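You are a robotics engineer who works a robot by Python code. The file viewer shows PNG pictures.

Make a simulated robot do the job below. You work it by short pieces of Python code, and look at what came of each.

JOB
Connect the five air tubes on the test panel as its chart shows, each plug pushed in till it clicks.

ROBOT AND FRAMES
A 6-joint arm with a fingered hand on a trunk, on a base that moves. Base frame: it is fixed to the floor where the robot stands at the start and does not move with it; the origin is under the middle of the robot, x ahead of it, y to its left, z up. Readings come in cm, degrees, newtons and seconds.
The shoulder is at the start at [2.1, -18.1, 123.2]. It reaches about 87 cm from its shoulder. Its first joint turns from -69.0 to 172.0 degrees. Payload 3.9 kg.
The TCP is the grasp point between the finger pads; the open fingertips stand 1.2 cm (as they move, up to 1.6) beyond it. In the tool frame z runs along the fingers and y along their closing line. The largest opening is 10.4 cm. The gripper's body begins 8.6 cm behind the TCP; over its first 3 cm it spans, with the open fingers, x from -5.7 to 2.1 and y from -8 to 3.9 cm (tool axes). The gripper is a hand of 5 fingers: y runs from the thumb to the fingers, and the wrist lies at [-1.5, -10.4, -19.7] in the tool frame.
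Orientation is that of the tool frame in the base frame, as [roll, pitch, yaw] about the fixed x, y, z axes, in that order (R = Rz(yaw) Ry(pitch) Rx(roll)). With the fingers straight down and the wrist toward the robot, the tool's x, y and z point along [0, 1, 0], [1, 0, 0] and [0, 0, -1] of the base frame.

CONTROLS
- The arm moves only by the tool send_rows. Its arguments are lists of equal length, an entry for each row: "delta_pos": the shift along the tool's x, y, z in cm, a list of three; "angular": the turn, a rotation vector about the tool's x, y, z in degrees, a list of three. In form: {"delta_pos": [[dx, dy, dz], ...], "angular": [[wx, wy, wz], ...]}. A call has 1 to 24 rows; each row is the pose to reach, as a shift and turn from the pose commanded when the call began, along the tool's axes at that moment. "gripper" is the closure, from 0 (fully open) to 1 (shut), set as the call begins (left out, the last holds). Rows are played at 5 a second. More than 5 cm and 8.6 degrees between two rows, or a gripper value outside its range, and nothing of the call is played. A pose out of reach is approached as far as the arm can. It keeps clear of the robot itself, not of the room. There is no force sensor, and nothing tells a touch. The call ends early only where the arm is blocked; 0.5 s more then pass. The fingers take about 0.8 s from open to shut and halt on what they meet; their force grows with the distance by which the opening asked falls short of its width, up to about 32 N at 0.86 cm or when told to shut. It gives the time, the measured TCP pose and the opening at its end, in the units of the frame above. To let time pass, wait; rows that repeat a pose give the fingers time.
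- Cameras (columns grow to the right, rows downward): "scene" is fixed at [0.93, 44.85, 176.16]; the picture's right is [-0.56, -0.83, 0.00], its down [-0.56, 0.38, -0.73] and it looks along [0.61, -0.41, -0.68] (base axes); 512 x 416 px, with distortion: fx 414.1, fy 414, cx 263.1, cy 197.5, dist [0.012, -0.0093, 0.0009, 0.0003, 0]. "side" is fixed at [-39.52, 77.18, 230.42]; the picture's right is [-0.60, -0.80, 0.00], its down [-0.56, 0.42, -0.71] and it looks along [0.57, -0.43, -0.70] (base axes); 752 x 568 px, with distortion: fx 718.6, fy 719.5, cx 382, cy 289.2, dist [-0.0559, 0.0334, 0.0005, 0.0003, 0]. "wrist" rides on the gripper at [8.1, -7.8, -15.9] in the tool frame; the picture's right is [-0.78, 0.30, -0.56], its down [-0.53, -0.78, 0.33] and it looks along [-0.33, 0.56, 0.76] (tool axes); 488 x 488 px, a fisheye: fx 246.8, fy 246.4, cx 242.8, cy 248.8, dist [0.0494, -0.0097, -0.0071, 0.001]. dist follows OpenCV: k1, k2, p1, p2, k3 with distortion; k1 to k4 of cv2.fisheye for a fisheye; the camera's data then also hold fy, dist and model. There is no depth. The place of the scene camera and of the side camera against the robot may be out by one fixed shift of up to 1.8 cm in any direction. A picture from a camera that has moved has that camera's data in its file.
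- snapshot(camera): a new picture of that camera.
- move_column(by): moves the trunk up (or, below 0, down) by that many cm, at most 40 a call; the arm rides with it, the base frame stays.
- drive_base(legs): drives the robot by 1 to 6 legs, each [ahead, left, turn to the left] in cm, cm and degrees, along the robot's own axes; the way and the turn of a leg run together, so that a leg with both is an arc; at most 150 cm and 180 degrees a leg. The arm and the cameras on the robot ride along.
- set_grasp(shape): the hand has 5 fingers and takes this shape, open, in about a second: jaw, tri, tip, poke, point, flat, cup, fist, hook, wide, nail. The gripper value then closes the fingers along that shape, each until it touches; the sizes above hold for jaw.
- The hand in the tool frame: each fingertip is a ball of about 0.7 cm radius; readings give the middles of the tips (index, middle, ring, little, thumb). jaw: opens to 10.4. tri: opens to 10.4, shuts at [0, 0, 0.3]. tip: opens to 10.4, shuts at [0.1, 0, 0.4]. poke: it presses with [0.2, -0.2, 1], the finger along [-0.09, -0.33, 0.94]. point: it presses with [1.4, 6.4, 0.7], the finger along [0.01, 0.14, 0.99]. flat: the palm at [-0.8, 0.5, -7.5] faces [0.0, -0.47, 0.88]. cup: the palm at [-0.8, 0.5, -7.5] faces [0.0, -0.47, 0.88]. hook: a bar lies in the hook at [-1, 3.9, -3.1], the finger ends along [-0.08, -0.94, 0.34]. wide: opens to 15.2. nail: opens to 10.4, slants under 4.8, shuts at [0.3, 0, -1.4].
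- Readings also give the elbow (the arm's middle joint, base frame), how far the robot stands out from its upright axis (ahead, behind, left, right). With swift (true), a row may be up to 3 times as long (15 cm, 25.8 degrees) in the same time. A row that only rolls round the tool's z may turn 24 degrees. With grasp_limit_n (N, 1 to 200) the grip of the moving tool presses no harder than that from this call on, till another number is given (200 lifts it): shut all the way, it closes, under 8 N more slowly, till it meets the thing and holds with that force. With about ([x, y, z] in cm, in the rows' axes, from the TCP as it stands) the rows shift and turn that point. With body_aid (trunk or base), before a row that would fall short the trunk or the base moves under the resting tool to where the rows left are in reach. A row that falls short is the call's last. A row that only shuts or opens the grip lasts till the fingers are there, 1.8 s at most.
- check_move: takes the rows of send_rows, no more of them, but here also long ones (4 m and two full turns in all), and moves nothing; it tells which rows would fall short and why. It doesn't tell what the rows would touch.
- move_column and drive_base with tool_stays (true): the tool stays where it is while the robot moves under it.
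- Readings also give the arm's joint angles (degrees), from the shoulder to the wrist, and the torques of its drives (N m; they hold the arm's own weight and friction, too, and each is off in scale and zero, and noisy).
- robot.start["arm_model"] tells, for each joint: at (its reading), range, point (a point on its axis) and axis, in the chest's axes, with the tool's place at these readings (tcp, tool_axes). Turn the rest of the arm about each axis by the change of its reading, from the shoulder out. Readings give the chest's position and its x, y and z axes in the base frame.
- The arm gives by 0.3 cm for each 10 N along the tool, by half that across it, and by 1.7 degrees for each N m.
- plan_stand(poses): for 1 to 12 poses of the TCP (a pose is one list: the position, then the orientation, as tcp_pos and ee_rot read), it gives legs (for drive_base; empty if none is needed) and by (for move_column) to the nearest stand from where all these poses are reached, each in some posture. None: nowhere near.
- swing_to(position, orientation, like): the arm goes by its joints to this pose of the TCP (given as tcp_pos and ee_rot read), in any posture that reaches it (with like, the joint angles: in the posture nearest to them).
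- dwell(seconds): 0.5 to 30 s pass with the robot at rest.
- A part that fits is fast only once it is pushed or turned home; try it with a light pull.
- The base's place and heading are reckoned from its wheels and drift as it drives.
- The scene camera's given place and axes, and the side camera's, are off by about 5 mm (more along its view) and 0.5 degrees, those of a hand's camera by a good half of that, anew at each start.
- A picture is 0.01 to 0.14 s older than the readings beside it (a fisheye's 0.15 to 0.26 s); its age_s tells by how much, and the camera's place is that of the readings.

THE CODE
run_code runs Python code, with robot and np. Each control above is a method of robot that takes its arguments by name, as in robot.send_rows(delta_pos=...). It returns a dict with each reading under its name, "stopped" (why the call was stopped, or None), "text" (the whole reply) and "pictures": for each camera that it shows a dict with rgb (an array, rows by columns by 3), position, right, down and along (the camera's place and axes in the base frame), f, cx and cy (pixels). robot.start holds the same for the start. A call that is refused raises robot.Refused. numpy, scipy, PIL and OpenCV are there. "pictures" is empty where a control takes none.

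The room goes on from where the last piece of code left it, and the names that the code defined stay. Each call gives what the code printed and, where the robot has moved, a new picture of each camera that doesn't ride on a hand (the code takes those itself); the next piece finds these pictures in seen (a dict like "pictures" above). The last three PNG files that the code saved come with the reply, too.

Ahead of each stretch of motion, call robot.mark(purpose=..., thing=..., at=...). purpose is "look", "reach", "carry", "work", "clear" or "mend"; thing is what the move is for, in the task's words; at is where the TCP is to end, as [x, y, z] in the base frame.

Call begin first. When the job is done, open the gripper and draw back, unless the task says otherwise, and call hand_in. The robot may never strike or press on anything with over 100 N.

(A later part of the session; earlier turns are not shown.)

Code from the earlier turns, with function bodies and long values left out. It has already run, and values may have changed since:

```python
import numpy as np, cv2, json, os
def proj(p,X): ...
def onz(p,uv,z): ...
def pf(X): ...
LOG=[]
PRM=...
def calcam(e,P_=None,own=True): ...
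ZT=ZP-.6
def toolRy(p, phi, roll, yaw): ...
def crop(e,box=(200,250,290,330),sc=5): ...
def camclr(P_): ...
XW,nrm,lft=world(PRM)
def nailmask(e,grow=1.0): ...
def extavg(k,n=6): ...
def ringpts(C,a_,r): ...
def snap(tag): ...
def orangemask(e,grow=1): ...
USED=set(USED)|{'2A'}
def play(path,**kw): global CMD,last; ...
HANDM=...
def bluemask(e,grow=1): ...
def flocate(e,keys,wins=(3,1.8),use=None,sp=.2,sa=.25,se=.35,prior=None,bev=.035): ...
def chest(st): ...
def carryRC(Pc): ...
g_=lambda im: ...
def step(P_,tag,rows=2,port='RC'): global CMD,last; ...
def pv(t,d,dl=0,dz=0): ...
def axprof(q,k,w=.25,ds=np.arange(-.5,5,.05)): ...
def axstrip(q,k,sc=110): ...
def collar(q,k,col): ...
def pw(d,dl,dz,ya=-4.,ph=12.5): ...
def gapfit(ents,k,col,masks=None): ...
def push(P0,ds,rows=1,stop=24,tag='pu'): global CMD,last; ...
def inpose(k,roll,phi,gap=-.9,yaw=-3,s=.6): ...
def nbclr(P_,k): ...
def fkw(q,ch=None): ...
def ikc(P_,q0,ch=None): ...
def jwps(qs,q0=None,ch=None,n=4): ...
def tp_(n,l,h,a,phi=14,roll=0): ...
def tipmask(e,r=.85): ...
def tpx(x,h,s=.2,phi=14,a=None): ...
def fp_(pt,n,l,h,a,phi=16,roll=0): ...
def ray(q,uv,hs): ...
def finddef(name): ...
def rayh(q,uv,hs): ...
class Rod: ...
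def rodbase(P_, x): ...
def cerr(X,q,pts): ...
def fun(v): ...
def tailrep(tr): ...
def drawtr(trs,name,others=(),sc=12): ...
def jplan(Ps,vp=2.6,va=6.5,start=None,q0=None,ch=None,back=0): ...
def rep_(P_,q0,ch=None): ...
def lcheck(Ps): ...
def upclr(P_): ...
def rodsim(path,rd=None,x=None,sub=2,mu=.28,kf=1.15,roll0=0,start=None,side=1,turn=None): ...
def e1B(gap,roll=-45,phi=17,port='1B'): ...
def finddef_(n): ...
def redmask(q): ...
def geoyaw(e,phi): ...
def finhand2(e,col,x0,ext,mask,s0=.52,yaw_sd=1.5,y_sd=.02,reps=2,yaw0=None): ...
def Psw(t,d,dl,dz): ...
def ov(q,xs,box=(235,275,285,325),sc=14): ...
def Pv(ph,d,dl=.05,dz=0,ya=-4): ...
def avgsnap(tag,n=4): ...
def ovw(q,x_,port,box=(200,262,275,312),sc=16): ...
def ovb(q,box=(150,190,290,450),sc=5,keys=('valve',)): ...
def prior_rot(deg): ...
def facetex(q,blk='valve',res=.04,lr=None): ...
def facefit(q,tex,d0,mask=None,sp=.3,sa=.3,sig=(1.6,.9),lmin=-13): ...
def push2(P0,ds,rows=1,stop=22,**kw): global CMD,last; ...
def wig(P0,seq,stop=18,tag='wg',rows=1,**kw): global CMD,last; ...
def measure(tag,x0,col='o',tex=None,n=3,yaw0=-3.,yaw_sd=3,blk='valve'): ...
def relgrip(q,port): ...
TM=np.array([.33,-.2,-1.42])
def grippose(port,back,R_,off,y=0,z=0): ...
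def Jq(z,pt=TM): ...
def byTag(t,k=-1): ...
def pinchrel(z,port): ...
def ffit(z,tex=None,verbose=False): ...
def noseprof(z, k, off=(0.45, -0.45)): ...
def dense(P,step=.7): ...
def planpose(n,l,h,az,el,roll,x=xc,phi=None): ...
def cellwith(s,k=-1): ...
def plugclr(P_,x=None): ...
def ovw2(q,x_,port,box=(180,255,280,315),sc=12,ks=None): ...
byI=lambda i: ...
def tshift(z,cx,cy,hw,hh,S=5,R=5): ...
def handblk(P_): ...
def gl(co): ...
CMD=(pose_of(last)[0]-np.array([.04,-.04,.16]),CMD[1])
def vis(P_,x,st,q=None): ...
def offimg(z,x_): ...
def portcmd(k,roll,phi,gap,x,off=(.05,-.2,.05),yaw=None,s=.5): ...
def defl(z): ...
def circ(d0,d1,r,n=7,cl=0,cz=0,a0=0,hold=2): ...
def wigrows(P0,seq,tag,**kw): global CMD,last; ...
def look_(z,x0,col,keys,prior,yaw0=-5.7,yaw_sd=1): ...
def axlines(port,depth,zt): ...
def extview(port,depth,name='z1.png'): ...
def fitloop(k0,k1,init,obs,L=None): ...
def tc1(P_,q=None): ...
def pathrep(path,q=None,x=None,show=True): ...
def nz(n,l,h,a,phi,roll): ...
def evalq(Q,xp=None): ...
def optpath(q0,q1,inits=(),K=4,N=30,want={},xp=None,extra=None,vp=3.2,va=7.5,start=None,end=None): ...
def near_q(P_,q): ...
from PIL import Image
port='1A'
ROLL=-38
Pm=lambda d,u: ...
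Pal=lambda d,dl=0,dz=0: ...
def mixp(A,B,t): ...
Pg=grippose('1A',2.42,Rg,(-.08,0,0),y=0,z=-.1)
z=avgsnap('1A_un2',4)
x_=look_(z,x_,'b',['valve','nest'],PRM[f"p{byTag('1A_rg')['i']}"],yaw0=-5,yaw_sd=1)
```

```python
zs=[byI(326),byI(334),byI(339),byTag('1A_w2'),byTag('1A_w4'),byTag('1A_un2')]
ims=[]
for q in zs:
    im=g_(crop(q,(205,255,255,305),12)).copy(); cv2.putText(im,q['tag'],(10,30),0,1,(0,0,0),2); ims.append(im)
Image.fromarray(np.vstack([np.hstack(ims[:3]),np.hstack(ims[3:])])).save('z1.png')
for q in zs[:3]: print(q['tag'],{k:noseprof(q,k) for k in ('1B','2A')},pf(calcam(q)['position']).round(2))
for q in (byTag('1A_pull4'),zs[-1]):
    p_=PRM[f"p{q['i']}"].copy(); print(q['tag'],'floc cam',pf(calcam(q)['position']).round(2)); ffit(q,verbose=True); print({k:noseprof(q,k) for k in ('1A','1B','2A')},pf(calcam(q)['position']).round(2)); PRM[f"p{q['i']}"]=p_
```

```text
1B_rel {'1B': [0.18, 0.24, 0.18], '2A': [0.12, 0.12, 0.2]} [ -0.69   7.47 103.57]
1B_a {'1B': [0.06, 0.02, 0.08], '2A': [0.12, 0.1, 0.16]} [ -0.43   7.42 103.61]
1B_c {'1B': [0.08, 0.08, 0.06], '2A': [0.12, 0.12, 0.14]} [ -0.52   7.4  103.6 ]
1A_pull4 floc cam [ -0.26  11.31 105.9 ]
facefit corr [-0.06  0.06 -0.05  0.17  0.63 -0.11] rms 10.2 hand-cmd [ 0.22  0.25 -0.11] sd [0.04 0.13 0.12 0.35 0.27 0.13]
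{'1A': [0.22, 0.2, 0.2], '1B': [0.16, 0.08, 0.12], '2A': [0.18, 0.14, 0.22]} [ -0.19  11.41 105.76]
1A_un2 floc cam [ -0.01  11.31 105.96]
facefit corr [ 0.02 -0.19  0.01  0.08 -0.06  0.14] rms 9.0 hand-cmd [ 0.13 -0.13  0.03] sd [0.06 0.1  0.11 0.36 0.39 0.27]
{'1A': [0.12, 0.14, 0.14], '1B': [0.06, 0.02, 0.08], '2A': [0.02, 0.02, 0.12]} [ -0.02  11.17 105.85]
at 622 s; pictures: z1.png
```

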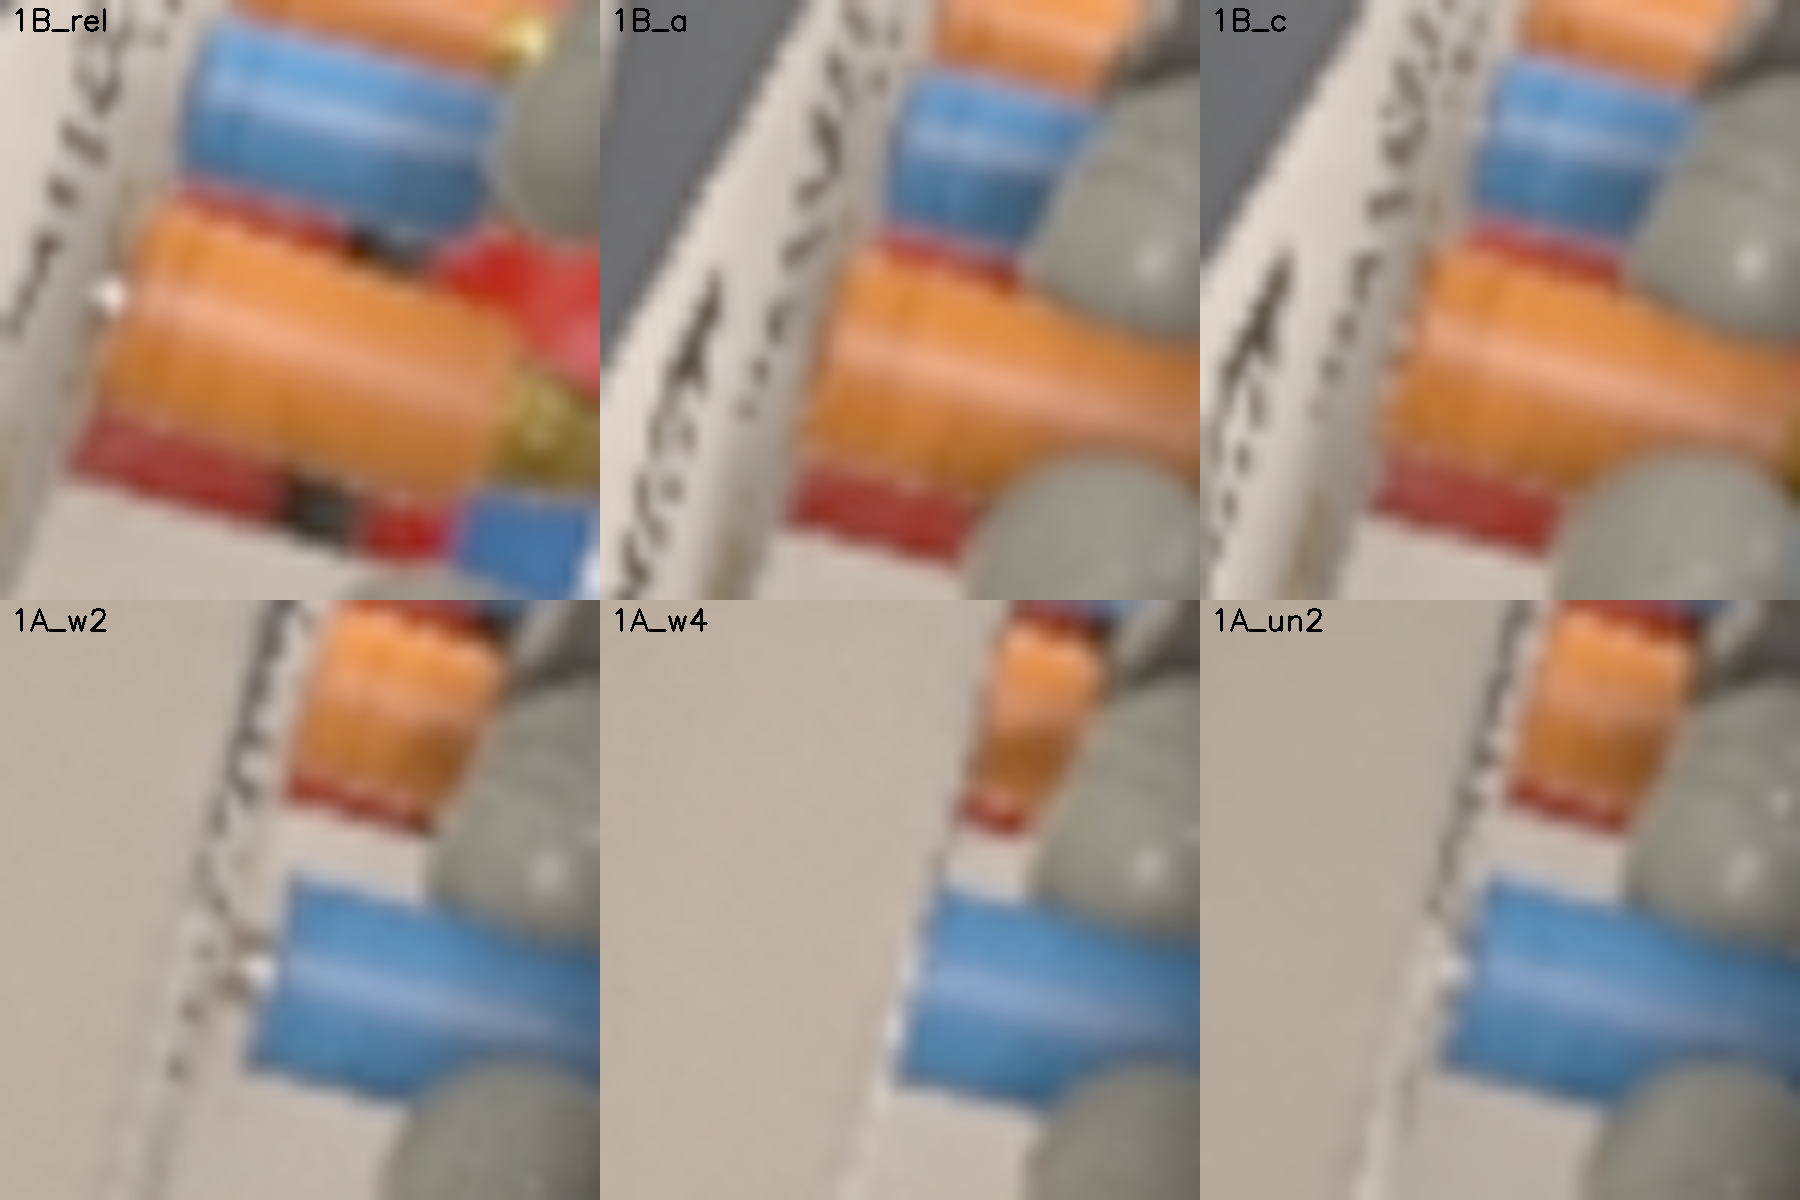

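```python
Rg2=toolRy(nrm,29,ROLL,-6.5)
Pg2=grippose('1A',2.12,Rg2,(-.05,0,.0),y=0,z=-.1); Pe=(Pg2[0]+.5*nrm,Pg2[1])
print((pf(Pg2[0]+Pg2[1]@TM)-pf(XW['1A'])).round(2),(pf(CMD[0]+CMD[1]@TM)-pf(XW['1A'])).round(2),handblk(Pe),camclr(Pe),tc1(Pg2))
assert tc1(Pg2)[0]>.5
robot.mark(purpose='work',thing='blue plug into port VALVE 1A till it clicks',at=list(map(float,Pg2[0]+.1*nrm)))
Pu=(CMD[0].copy(),CMD[1].copy())
play([Pu,Pu,mixp(Pu,Pg2,.5)]+[Pg2]*4,gripper=.81,grasp_limit_n=200)
z=avgsnap('1A_rg2',5); flocate(z,['valve','nest'],prior=PRM[f"p{byTag('1A_rg')['i']}"],sp=.3); relgrip(z,'1A')
print({k:noseprof(z,k) for k in ('1A','1B','2A')}); ims=gapfit([z],'1A','b',{z['tag']:nailmask(z)|orangemask(z,0)}); ims+=gapfit([z],'1B','o',{z['tag']:nailmask(z)|bluemask(z,0)})
Image.fromarray(g_(crop(z,(195,240,275,312),14))).save('z1.png')
```

```text
[-2.07 -0.06 -0.08] [-1.72  0.02 -0.  ] (0.3, 'valve') ('reg', np.float64(2.02)) (1.3, 'o2', 19)
t 624.6 stop None tcp [64.95  9.24 96.44] err(n,l,z) [-0.04 -0.03  0.06] rot err [ 0.   -0.15  0.13] gap 2.0 tips [0.28, 1.71, -1.33] [0.16, -1.84, -1.62]
   q [30.2, 21.6, 0.0, 35.6, -65.8, -76.6, 136.7] tq [14.22, 7.3, 0.82, 5.85, -1.03, -0.49, 0.09]
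flocate n 68 corr [ 0.03  0.05 -0.03 -0.08 -0.11 -0.25] hand-cmd [-0.06  0.    0.05] sd [0.03 0.03 0.04]
1A_rg2 * cmd back 2.10 axis-pinch y 0.00 z -0.11 phi 29.0 yaw -6.5 | act back 2.27 axis-pinch y -0.14 z -0.06 phi 29.1 yaw -6.7 [ 0.28  1.71 -1.33] [ 0.16 -1.84 -1.62] -0.49
{'1A': [0.16, 0.14, 0.1], '1B': [0.06, 0.04, 0.06], '2A': [0.14, 0.18, 0.24]}
1A gap 0.13 l -0.06 z 0.06 az 0.0 el 1.6 rms 1.53
1B gap 0.03 l -0.01 z 0.04 az -4.4 el -7.0 rms 2.73
at 625 s; pictures: scene, side, z1.png
```

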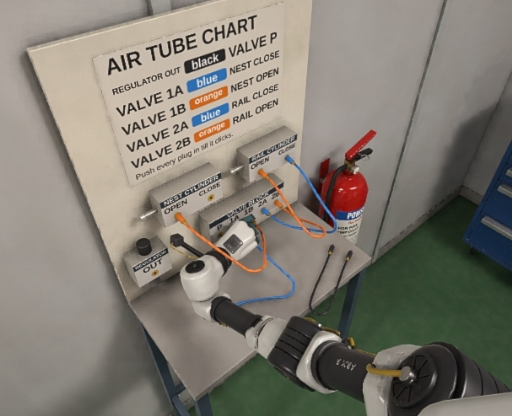

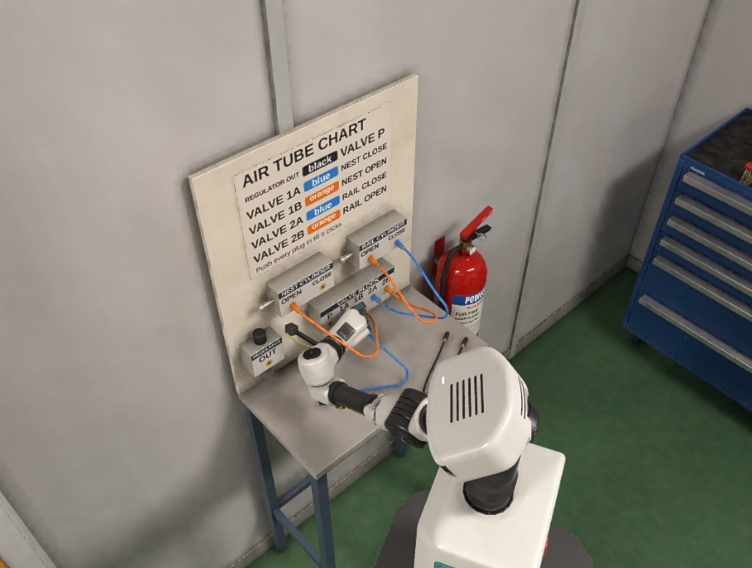

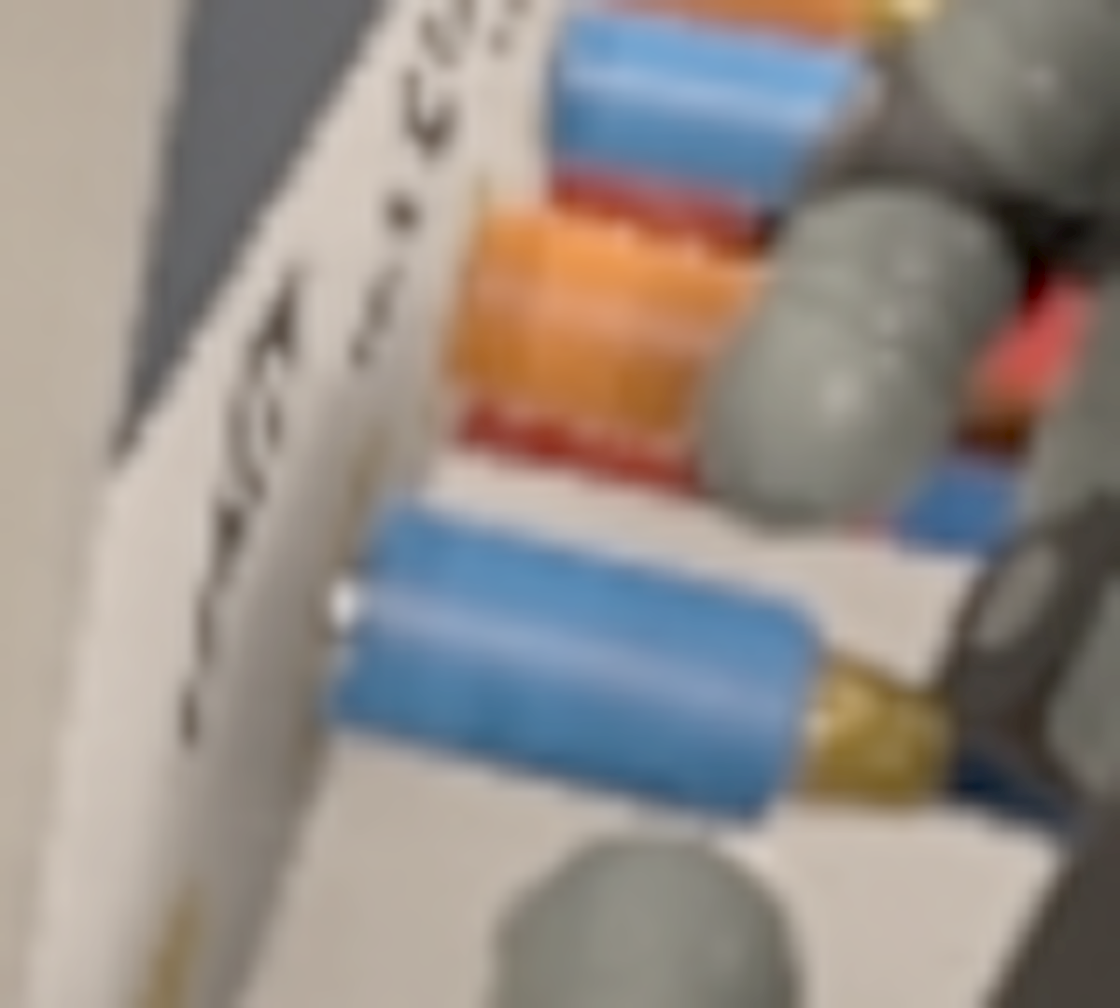

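```python
Pg3=(Pg2[0]+.1*nrm,Pg2[1])
play([Pg3]*3,gripper=1.0,grasp_limit_n=200); qg=snap('1A_g2'); qg['rings']={}; TQ0=qg['tq'].copy(); p0=pf(qg['tcp']); FE=[qg]
F=wigrows(Pg3,[(.45,.09,.04),(.85,.17,.07)]+circ(1.1,1.4,.2,a0=0,cl=.26,cz=.09,n=9),'1A_x1')
F=wigrows(Pg3,[(.8,.15,.06)]+[(1.4-max(0,F-1)*.047,.03,.03)]*4,'1A_x2')
z=avgsnap('1A_x3',5); flocate(z,['valve','nest'],prior=PRM[f"p{byTag('1A_rg2')['i']}"],sp=.3); relgrip(z,'1A')
print({k:noseprof(z,k) for k in ('1A','1B','2A')}); ims=gapfit([z],'1A','b',{z['tag']:nailmask(z)|orangemask(z,0)}); ims+=gapfit([z],'1B','o',{z['tag']:nailmask(z)|bluemask(z,0)})
Image.fromarray(g_(crop(z,(195,240,275,312),14))).save('z1.png')
```

```text
t 626.4 stop None tcp [64.96  9.22 96.43] err(n,l,z) [-0.13 -0.05  0.05] rot err [0.1  0.1  0.22] gap 0.44 tips [0.4, 0.79, -1.39] [0.19, -1.22, -1.52]
   q [30.1, 21.6, 0.0, 35.8, -65.7, -76.6, 136.5] tq [13.15, 9.8, 0.91, 6.3, -1.06, -0.91, 0.16]
1A_x1 cmd [1.4  0.26 0.09] tcp moved [ 0.58  0.02 -0.06] F 21.6 [ 8.48  0.08  3.23 -1.49  3.84  0.31] [ 0.38  0.91 -1.37] [-0.13 -1.11 -1.77] None
1A_x2 cmd [0.43 0.03 0.03] tcp moved [0.34 0.14 0.  ] F 3.0 [ 2.41 -0.17  0.08 -0.41  0.54  0.05] [ 0.38  0.91 -1.37] [ 0.12 -1.24 -1.54] None
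flocate n 62 corr [ 0.02  0.02  0.05 -0.11 -0.06 -0.19] hand-cmd [-0.25  0.06  0.1 ] sd [0.03 0.03 0.04]
1A_x3 * cmd back 1.57 axis-pinch y 0.01 z -0.06 phi 29.0 yaw -6.5 | act back 1.88 axis-pinch y -0.03 z 0.05 phi 29.0 yaw -6.6 [ 0.38  0.91 -1.37] [ 0.12 -1.24 -1.54] -0.37
{'1A': [0.06, 0.08, 0.06], '1B': [0.08, 0.06, 0.08], '2A': [0.14, 0.16, 0.22]}
1A gap 0.09 l -0.02 z 0.09 az -1.4 el -1.7 rms 1.53
1B gap -0.06 l -0.03 z 0.06 az 0.7 el 0.2 rms 2.62
at 630 s; pictures: scene, side, z1.png
```

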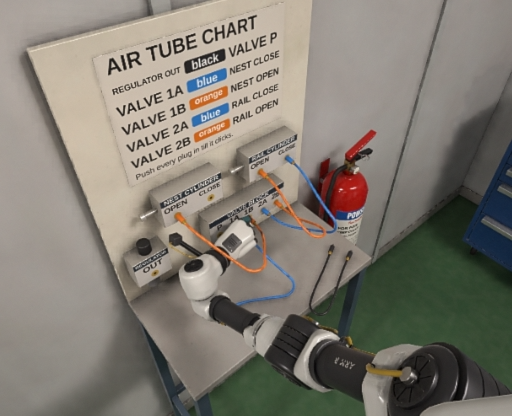

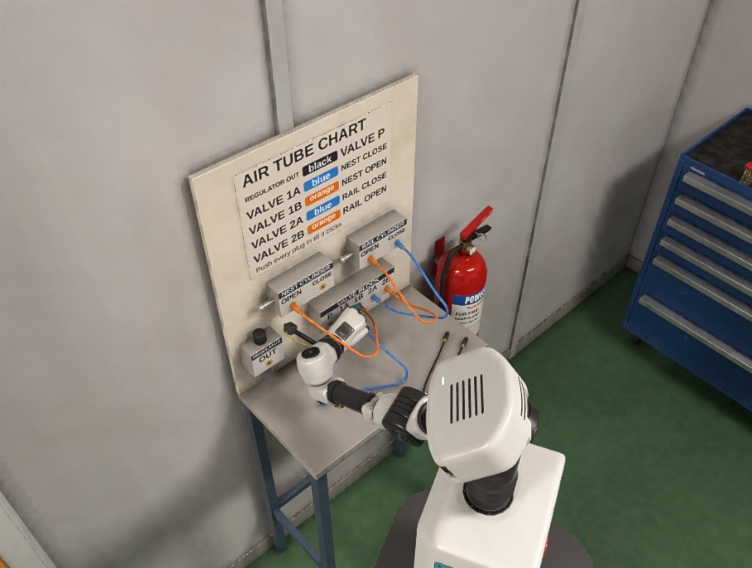

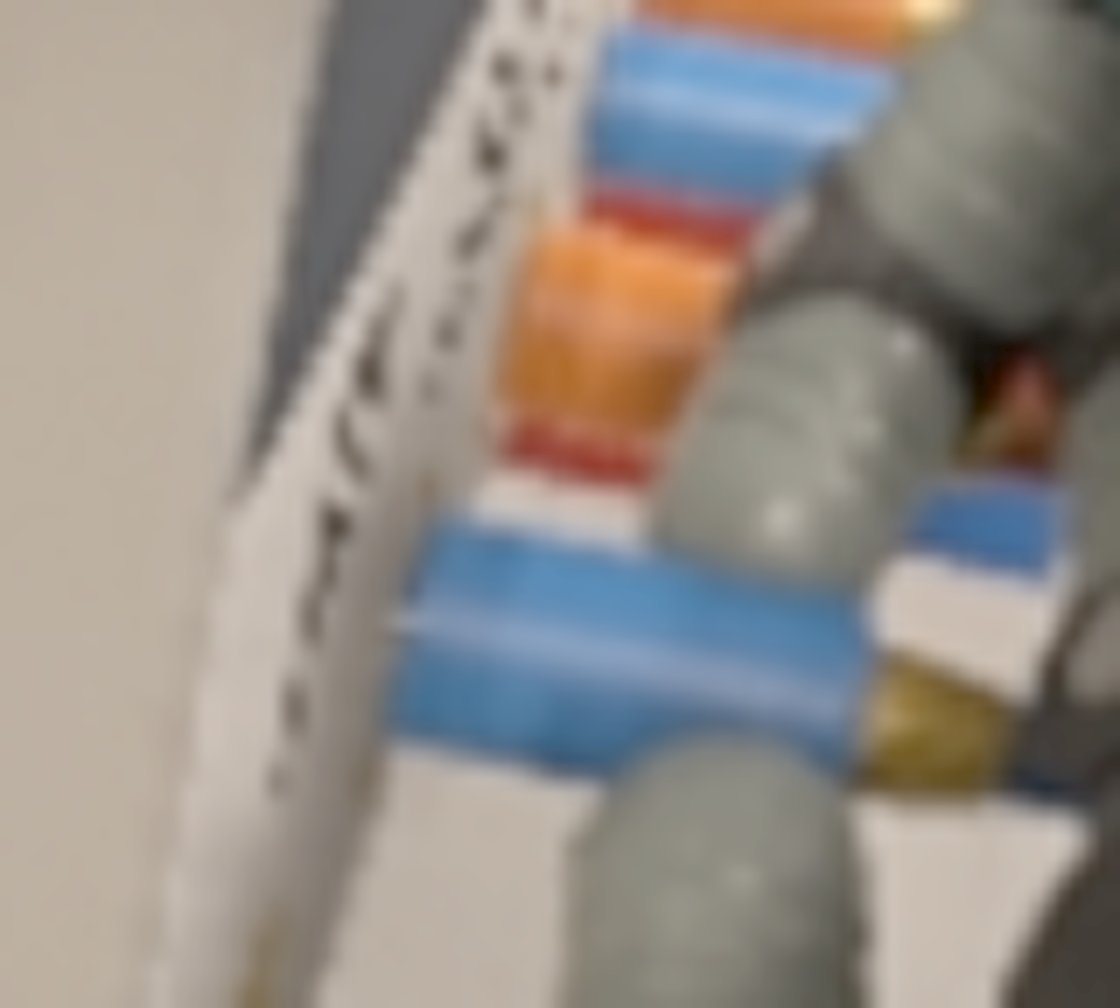

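```python
USED.add('1A')
EX=[extavg(k,8) for k in 'SD']
print(finddef_('ptop')); print(finddef_('gapfit')); print(finddef_('addplug')); print(finddef_('fitloop'))
Image.fromarray(np.hstack([g_(crop(EX[0],(170,220,330,350),6))[:780,:960],g_(crop(EX[1],(280,310,440,440),6))[:780,:960]])).save('z1.png')
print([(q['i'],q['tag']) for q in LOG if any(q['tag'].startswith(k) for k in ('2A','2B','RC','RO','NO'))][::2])
```

```text
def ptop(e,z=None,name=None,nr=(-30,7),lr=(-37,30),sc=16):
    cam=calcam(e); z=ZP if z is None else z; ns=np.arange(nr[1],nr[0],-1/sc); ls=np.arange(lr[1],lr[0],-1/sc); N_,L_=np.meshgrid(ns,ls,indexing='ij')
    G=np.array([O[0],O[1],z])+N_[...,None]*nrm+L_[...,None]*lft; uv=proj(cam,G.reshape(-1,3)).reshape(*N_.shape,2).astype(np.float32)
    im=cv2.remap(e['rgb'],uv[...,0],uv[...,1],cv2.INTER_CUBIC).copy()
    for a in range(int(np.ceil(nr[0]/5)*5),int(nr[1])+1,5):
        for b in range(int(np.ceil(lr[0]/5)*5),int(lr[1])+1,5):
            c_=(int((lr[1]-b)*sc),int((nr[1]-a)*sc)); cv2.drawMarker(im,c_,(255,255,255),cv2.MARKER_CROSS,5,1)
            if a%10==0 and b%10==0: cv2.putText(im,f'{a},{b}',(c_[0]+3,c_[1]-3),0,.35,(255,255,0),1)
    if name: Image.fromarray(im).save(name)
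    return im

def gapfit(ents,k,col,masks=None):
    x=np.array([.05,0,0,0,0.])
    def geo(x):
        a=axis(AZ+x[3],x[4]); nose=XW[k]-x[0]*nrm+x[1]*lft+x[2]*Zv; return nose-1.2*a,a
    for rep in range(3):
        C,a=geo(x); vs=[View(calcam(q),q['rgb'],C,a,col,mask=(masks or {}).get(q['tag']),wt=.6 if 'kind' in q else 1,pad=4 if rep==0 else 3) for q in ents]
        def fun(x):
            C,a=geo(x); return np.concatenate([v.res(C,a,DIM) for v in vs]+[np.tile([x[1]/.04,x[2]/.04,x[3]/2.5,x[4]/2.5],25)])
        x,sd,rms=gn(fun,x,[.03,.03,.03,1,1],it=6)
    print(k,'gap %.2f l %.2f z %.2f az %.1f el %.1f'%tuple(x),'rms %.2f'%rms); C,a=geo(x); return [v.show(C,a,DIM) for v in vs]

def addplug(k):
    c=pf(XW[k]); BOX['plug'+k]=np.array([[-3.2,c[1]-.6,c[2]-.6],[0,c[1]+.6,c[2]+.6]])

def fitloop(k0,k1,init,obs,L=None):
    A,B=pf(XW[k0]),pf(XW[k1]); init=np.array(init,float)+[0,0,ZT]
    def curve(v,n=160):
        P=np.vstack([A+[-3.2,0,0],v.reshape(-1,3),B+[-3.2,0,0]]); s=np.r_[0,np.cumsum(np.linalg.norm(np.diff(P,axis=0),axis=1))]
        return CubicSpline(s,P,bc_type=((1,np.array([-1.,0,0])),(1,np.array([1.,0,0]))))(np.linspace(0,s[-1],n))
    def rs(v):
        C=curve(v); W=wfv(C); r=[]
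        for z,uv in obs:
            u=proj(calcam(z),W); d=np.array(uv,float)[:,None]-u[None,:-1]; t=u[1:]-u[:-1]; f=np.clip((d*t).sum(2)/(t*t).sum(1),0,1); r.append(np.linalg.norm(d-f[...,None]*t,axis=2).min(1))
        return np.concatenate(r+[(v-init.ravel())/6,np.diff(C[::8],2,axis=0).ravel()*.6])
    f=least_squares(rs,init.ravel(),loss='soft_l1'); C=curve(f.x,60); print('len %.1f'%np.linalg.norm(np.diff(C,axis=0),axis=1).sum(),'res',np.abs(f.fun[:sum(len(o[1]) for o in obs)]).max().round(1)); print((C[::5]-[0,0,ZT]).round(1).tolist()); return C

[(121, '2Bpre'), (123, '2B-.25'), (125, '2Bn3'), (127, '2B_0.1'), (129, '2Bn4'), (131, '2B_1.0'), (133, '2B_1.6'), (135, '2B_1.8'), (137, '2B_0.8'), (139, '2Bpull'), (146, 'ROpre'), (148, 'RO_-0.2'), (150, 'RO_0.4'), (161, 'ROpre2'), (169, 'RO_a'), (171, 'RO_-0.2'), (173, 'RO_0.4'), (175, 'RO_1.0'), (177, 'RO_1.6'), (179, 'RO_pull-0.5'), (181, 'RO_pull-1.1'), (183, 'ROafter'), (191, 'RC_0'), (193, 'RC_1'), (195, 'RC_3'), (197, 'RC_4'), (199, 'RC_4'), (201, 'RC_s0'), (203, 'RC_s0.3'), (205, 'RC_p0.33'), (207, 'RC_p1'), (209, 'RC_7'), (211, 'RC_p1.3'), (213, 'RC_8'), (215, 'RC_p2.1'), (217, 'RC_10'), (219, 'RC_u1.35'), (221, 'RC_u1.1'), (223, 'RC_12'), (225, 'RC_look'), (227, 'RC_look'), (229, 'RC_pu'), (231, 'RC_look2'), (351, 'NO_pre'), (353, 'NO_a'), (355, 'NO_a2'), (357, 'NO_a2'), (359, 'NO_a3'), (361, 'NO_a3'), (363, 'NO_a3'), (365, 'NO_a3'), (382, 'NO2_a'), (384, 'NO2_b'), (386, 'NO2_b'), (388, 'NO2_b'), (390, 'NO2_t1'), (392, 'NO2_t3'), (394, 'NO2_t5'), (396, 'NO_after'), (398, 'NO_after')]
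at 630 s; pictures: z1.png
```

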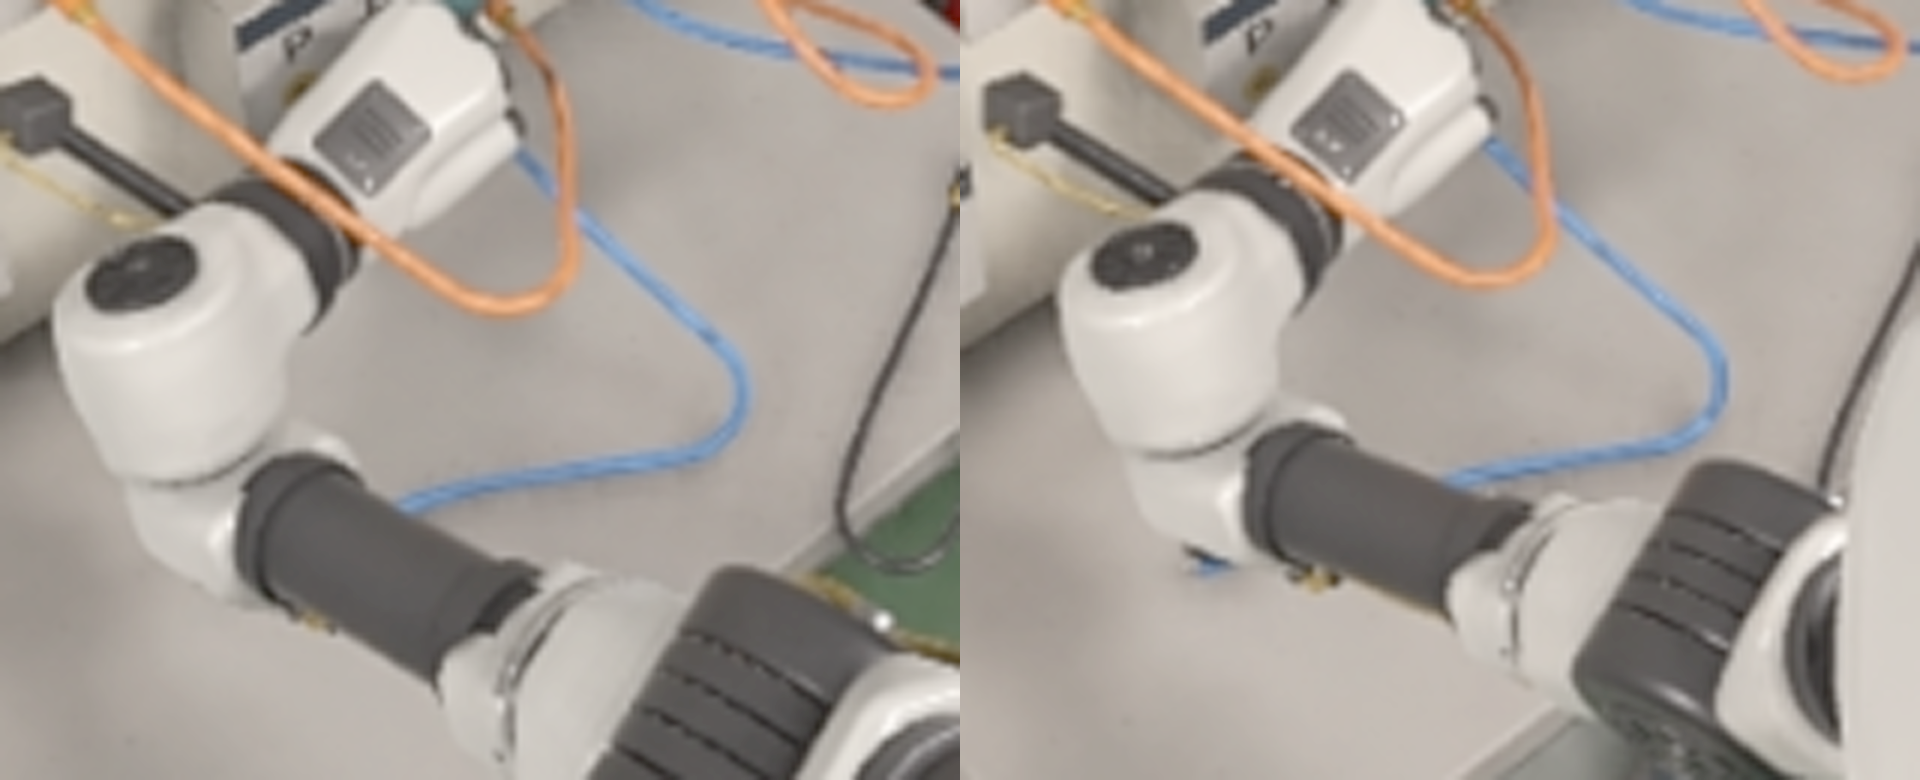

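```python
cD=calcam(EX[1]); cS=calcam(EX[0])
for uv in ((320.3,404.3),(361.2,390),(381,385.5),(396,382)): print('D',uv,(pf(np.ravel(onz(cD,np.array(uv),ZT+.4)))-[0,0,ZT]).round(1))
for uv in ((236.2,303.8),(253,299.3),(270,297),(285,295)): print('S',uv,(pf(np.ravel(onz(cS,np.array(uv),ZT+.3)))-[0,0,ZT]).round(1))
print([(q['i'],q['tag']) for q in LOG if 85<q['i']<145])
print([(q['i'],q['tag']) for q in LOG if 180<q['i']<190 or 228<q['i']<240 or 340<q['i']<346])
```

```text
D (320.3, 404.3) [-11.1  12.7   0.4]
D (361.2, 390) [-14.6   2.4   0.4]
D (381, 385.5) [-16.9  -2.2   0.4]
D (396, 382) [-18.6  -5.8   0.4]
S (236.2, 303.8) [-13.2   5.2   0.3]
S (253, 299.3) [-14.9   1.1   0.3]
S (270, 297) [-17.2  -2.6   0.3]
S (285, 295) [-19.2  -6.    0.3]
[(86, 'g22'), (87, 'glift'), (88, 'pre2A_2'), (89, 'near2'), (90, 'near2b'), (91, 'in4'), (92, 'in4'), (93, 'in4'), (94, 'in4'), (95, 'in4'), (96, 'in4'), (97, 'in4'), (98, 'pull'), (99, 'pull'), (100, 'pull'), (101, 'after2A'), (102, 'pre_b1n'), (103, 'ep3'), (104, 'pre_o1'), (105, 'g0'), (106, 'g5'), (107, 'glift'), (108, 'pre_o1t'), (109, 'seat_o1t'), (110, 'unhook'), (111, 'pre_o1n'), (112, 'pre_o1n2'), (113, 'g0'), (114, 'g5'), (115, 'glift'), (116, 'o1up'), (117, 'o1up2'), (118, 'o1rode'), (119, 'o1rode2'), (120, 'o1hang'), (121, '2Bpre'), (122, '2Bnear'), (123, '2B-.25'), (124, '2B-.2'), (125, '2Bn3'), (126, '2B_-0.2'), (127, '2B_0.1'), (128, '2B_0.4'), (129, '2Bn4'), (130, '2B_0.7'), (131, '2B_1.0'), (132, '2B_1.3'), (133, '2B_1.6'), (134, '2Bin'), (135, '2B_1.8'), (136, '2B_1.1'), (137, '2B_0.8'), (138, '2B_0.55'), (139, '2Bpull'), (140, '2Bafter'), (141, 'pre_o2'), (142, 'o2a'), (143, 'o2b'), (144, 'g5')]
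[(181, 'RO_pull-1.1'), (182, 'RO_pull'), (183, 'ROafter'), (184, 'up1'), (185, 'b1pre'), (186, 'b1sl'), (187, 'b1seat'), (188, 'b1close'), (189, 'b1close2'), (229, 'RC_pu'), (230, 'RC_look2'), (231, 'RC_look2'), (232, 'RC_look2'), (233, 'newstand'), (234, 'bApre'), (235, 'bAseat'), (236, 'bAclose'), (237, 'bAtop'), (238, 'bAtop2'), (239, 'bAtop2'), (341, '1B_after'), (342, '1B_after'), (343, 'X1pre'), (344, 'X1pre'), (345, 'X1pre')]
at 630 s; pictures: none, as the robot has not moved
```

```python
def portcrop(q,k,half=22,sc=14,lab=None):
    u=proj(calcam(q),[XW[k]-.6*nrm])[0]; b=(int(u[0])-half,int(u[1])-half,int(u[0])+half,int(u[1])+half); im=g_(crop(q,b,sc)).copy()
    c=pf(calcam(q)['position']); cv2.putText(im,f"{k} {q['tag']} d{np.linalg.norm(calcam(q)['position']-XW[k]):.0f} n{c[0]:.1f}",(8,26),0,.8,(0,0,0),2); return im
L_=[(101,'2A'),(100,'2A'),(122,'2A'),(140,'2B'),(183,'RO'),(232,'RC')]
ims=[]
for i,k in L_:
    q=byI(i); ims.append(portcrop(q,k))
    try: print(i,k,noseprof(q,k),f"p{i}" in PRM)
    except Exception as ex: print(ex)
Image.fromarray(np.vstack([np.hstack(ims[:3]),np.hstack(ims[3:])])).save('z1.png')
```

```text
101 2A [0.1, 0.06, 0.06] True
100 2A [-0.08, -0.4, -0.18] False
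122 2A [0.04, -0.24, -0.12] True
140 2B [0.42, 0.52, 0.52] True
183 RO [0.64, 0.66, 0.66] True
232 RC [0.22, 0.2, 0.22] True
at 630 s; pictures: z1.png
```

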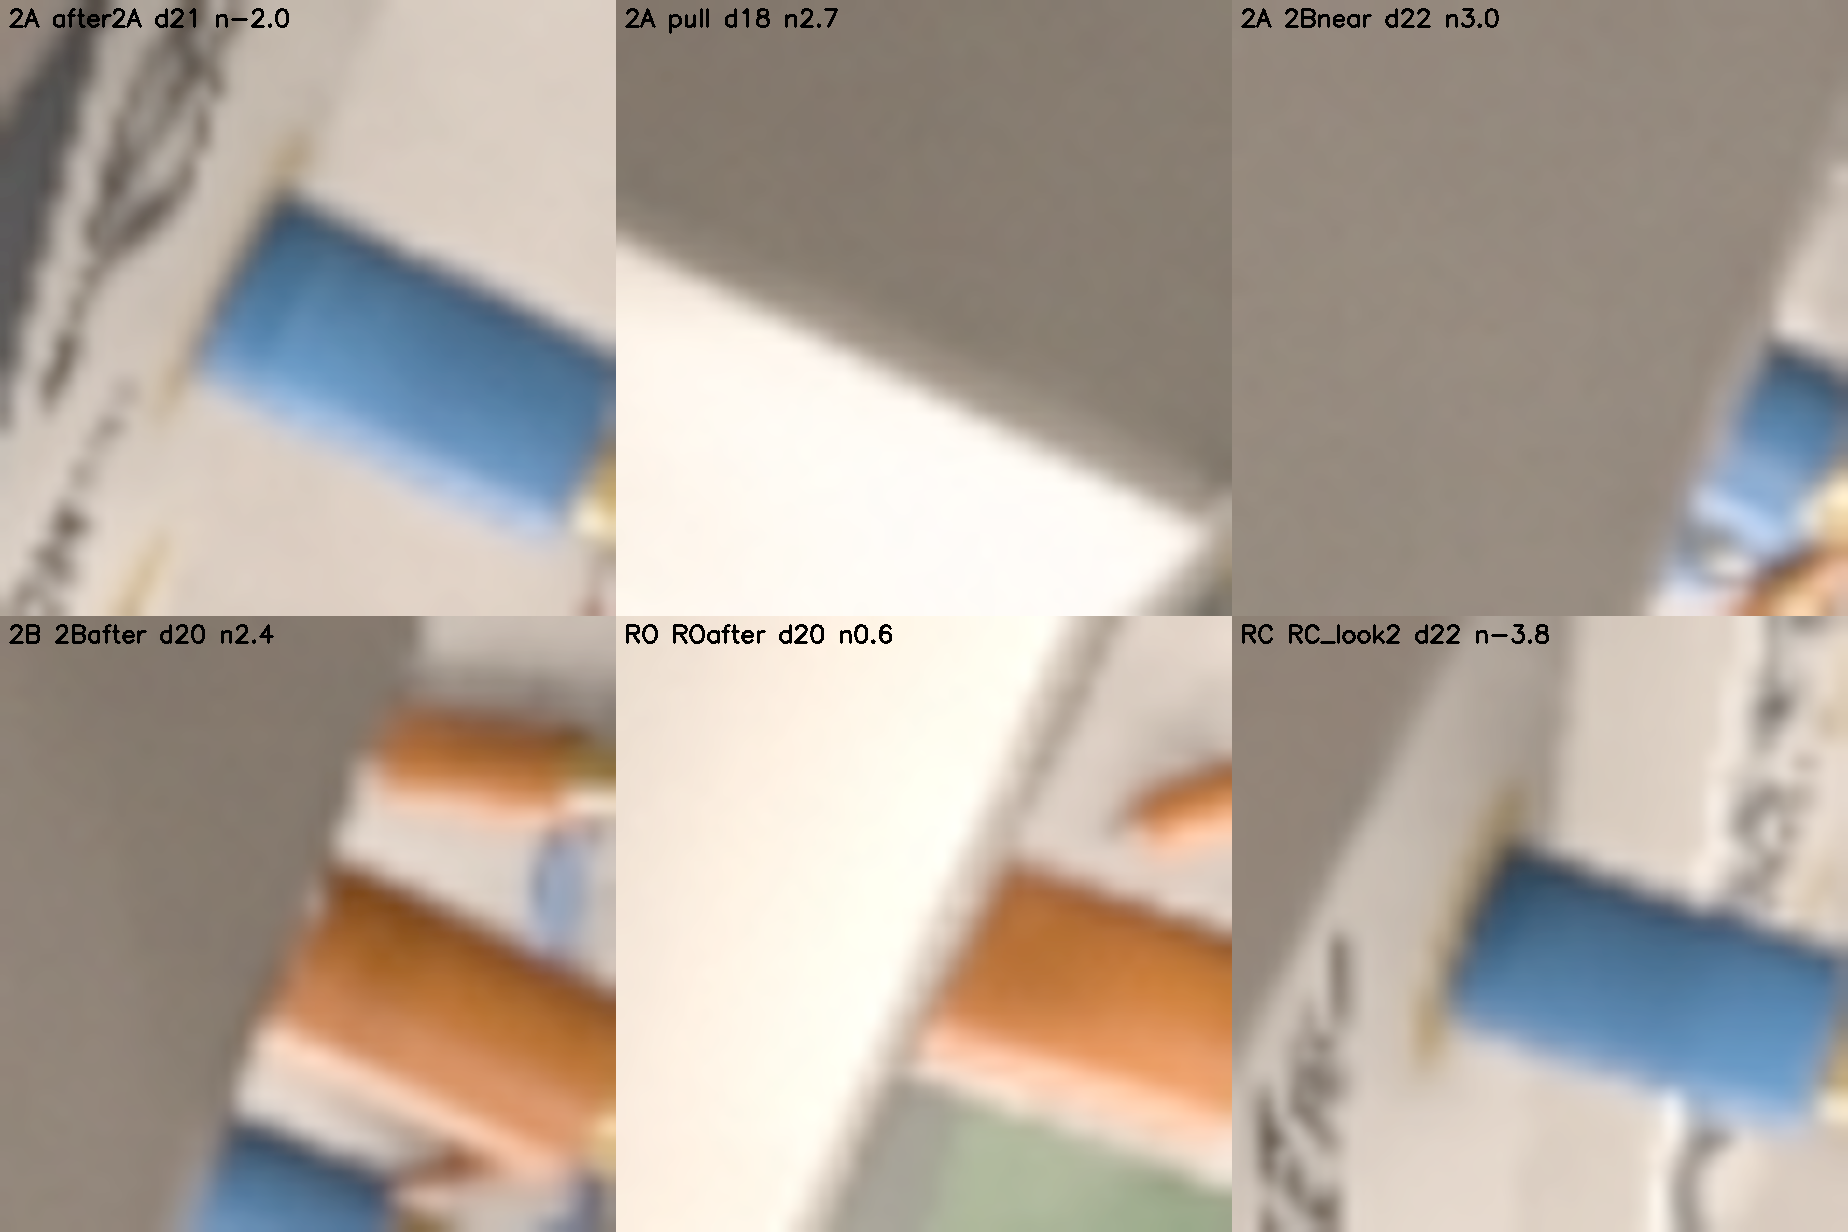

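```python
def bestviews(k,n=8,i0=0):
    out=[]
    for q in LOG:
        if q['i']<i0 or 'cmd' not in q or 'kind' in q: continue
        try: cam=calcam(q)
        except Exception: continue
        c=pf(cam['position']); d=np.linalg.norm(cam['position']-XW[k]); u=proj(cam,[XW[k]-.5*nrm])[0]
        if (XW[k]-cam['position'])@cam['along']<0 or not(30<u[0]<458 and 30<u[1]<458) or HANDM[int(u[1]),int(u[0])]: continue
        ang=np.degrees(np.arcsin(-c[0]/d))
        if 0<ang<9: out.append((round(d,1),round(ang,1),q['i'],q['tag'],f"p{q['i']}" in PRM))
    return sorted(out)[:n]
for k,i0 in (('RC',222),('RO',183),('2B',140),('2A',101),('NO',395)): print(k,bestviews(k,14,i0))
```

```text
RC [(np.float64(30.8), np.float64(0.3), 306, '1B_load19', True), (np.float64(30.8), np.float64(5.9), 256, 'o2_1B_pre', True), (np.float64(30.8), np.float64(5.9), 257, 'o2_1B_pre2', True), (np.float64(30.8), np.float64(5.9), 258, 'o2_1B_t0', True), (np.float64(30.8), np.float64(5.9), 259, 'o2_1B_t1', True), (np.float64(30.8), np.float64(5.9), 260, 'o2_1B_t2', True), (np.float64(30.8), np.float64(5.9), 263, 'o2_1B_avg', True), (np.float64(30.8), np.float64(6.2), 261, 'o2_1B_t', False), (np.float64(30.8), np.float64(6.2), 262, 'o2_1B_t', False), (np.float64(31.1), np.float64(0.1), 305, 'wg1.3_0.09_-0.09', False), (np.float64(31.1), np.float64(0.2), 294, '1B_load20', True), (np.float64(31.1), np.float64(0.2), 329, '1B_x2', False), (np.float64(31.1), np.float64(0.4), 310, '1B_m6', True), (np.float64(31.1), np.float64(0.9), 301, '1B_m5', True)]
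RO [(np.float64(22.2), np.float64(0.4), 306, '1B_load19', True), (np.float64(22.2), np.float64(8.2), 257, 'o2_1B_pre2', True), (np.float64(22.2), np.float64(8.2), 258, 'o2_1B_t0', True), (np.float64(22.2), np.float64(8.2), 259, 'o2_1B_t1', True), (np.float64(22.2), np.float64(8.2), 260, 'o2_1B_t2', True), (np.float64(22.2), np.float64(8.2), 263, 'o2_1B_avg', True), (np.float64(22.2), np.float64(8.6), 261, 'o2_1B_t', False), (np.float64(22.2), np.float64(8.6), 262, 'o2_1B_t', False), (np.float64(22.3), np.float64(8.2), 256, 'o2_1B_pre', True), (np.float64(22.4), np.float64(0.3), 294, '1B_load20', True), (np.float64(22.4), np.float64(1.4), 299, '1B_m5', False), (np.float64(22.4), np.float64(1.4), 300, '1B_m5', False), (np.float64(22.5), np.float64(0.1), 305, 'wg1.3_0.09_-0.09', False), (np.float64(22.5), np.float64(0.3), 311, '1B_w1', False)]
2B [(np.float64(24.5), np.float64(3.5), 188, 'b1close', False), (np.float64(24.5), np.float64(3.6), 189, 'b1close2', False), (np.float64(24.5), np.float64(3.7), 187, 'b1seat', True), (np.float64(24.9), np.float64(6.0), 186, 'b1sl', True), (np.float64(26.9), np.float64(1.0), 161, 'ROpre2', True), (np.float64(27.1), np.float64(0.4), 306, '1B_load19', True), (np.float64(27.1), np.float64(5.6), 146, 'ROpre', True), (np.float64(27.1), np.float64(6.7), 256, 'o2_1B_pre', True), (np.float64(27.1), np.float64(6.7), 257, 'o2_1B_pre2', True), (np.float64(27.1), np.float64(6.7), 258, 'o2_1B_t0', True), (np.float64(27.1), np.float64(6.7), 259, 'o2_1B_t1', True), (np.float64(27.1), np.float64(6.7), 260, 'o2_1B_t2', True), (np.float64(27.1), np.float64(6.7), 263, 'o2_1B_avg', True), (np.float64(27.2), np.float64(7.0), 261, 'o2_1B_t', False)]
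2A [(np.float64(19.9), np.float64(4.4), 188, 'b1close', False), (np.float64(19.9), np.float64(4.4), 189, 'b1close2', False), (np.float64(19.9), np.float64(4.6), 187, 'b1seat', True), (np.float64(20.3), np.float64(7.4), 186, 'b1sl', True), (np.float64(21.0), np.float64(5.5), 101, 'after2A', True), (np.float64(21.5), np.float64(0.5), 121, '2Bpre', True), (np.float64(22.4), np.float64(0.4), 306, '1B_load19', True), (np.float64(22.5), np.float64(8.1), 256, 'o2_1B_pre', True), (np.float64(22.5), np.float64(8.1), 257, 'o2_1B_pre2', True), (np.float64(22.5), np.float64(8.1), 258, 'o2_1B_t0', True), (np.float64(22.5), np.float64(8.1), 259, 'o2_1B_t1', True), (np.float64(22.5), np.float64(8.1), 260, 'o2_1B_t2', True), (np.float64(22.5), np.float64(8.1), 263, 'o2_1B_avg', True), (np.float64(22.6), np.float64(8.4), 261, 'o2_1B_t', False)]
NO [(np.float64(20.4), np.float64(3.9), 396, 'NO_after', False), (np.float64(20.4), np.float64(3.9), 397, 'NO_after', False), (np.float64(20.4), np.float64(3.9), 398, 'NO_after', False), (np.float64(20.5), np.float64(4.0), 399, 'NO_after', True)]
at 630 s; pictures: none, as the robot has not moved
```

```python
def pc2(q,ks,box,sc):
    im=g_(crop(q,box,sc)).copy(); cam=calcam(q); P2=lambda X_:((proj(cam,X_)-box[:2]+.5)*sc).astype(np.int32)
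    im2=im.copy()
    for k in ks:
        cv2.polylines(im2,[P2(ringpts(XW[k],nrm,.63))],True,(0,255,0),1,cv2.LINE_AA); cv2.polylines(im2,[P2(ringpts(XW[k]-2.4*nrm,nrm,.63))],True,(0,255,0),1,cv2.LINE_AA)
    return im,im2
ims=[]
for i in (326,339,263):
    q=byI(i); q.setdefault('rings',{}); p_=PRM.get(f'p{i}',np.zeros(6)).copy(); flocate(q,['rail','valve','nest'],prior=p_,sp=.3,sa=.5)
    u=proj(calcam(q),[(XW['RO']+XW['RC'])/2-1.2*nrm])[0].astype(int); a,b=pc2(q,('RO','RC'),(u[0]-25,u[1]-28,u[0]+25,u[1]+22),12); ims.append(np.vstack([a,b]))
    print(i,{k:noseprof(q,k) for k in ('RO','RC','2A','2B','1B')},pf(calcam(q)['position']).round(1))
Image.fromarray(np.hstack(ims)).save('z1.png')
```

```text
flocate n 105 corr [-0.05 -0.07  0.01  0.06 -0.02  0.06] hand-cmd [ 0.04 -0.14 -0.03] sd [0.02 0.02 0.02]
326 {'RO': [0.04, 0.04, 0.08], 'RC': [0.1, 0.12, 0.14], '2A': [0.1, 0.08, 0.16], '2B': [0.08, 0.08, 0.08], '1B': [0.16, 0.22, 0.16]} [ -0.7   7.4 103.7]
flocate n 91 corr [ 0.02  0.02  0.    0.06 -0.13  0.03] hand-cmd [ 0.38 -0.04  0.02] sd [0.02 0.02 0.02]
339 {'RO': [0.1, 0.08, 0.1], 'RC': [0.14, 0.12, 0.16], '2A': [0.14, 0.12, 0.16], '2B': [0.1, 0.1, 0.12], '1B': [0.08, 0.08, 0.08]} [ -0.6   7.4 103.7]
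flocate n 111 corr [ 0.13 -0.05 -0.24 -0.14 -0.23  0.01] hand-cmd [ 0.12 -0.18  0.06] sd [0.01 0.01 0.02]
263 {'RO': [-0.06, -0.02, 0.02], 'RC': [0.12, 0.08, 0.18], '2A': [0.1, 0.08, 0.12], '2B': [0.02, 0.02, 0.02], '1B': [-0.4, -0.4, -0.4]} [ -3.2   6.8 103.6]
at 630 s; pictures: z1.png
```

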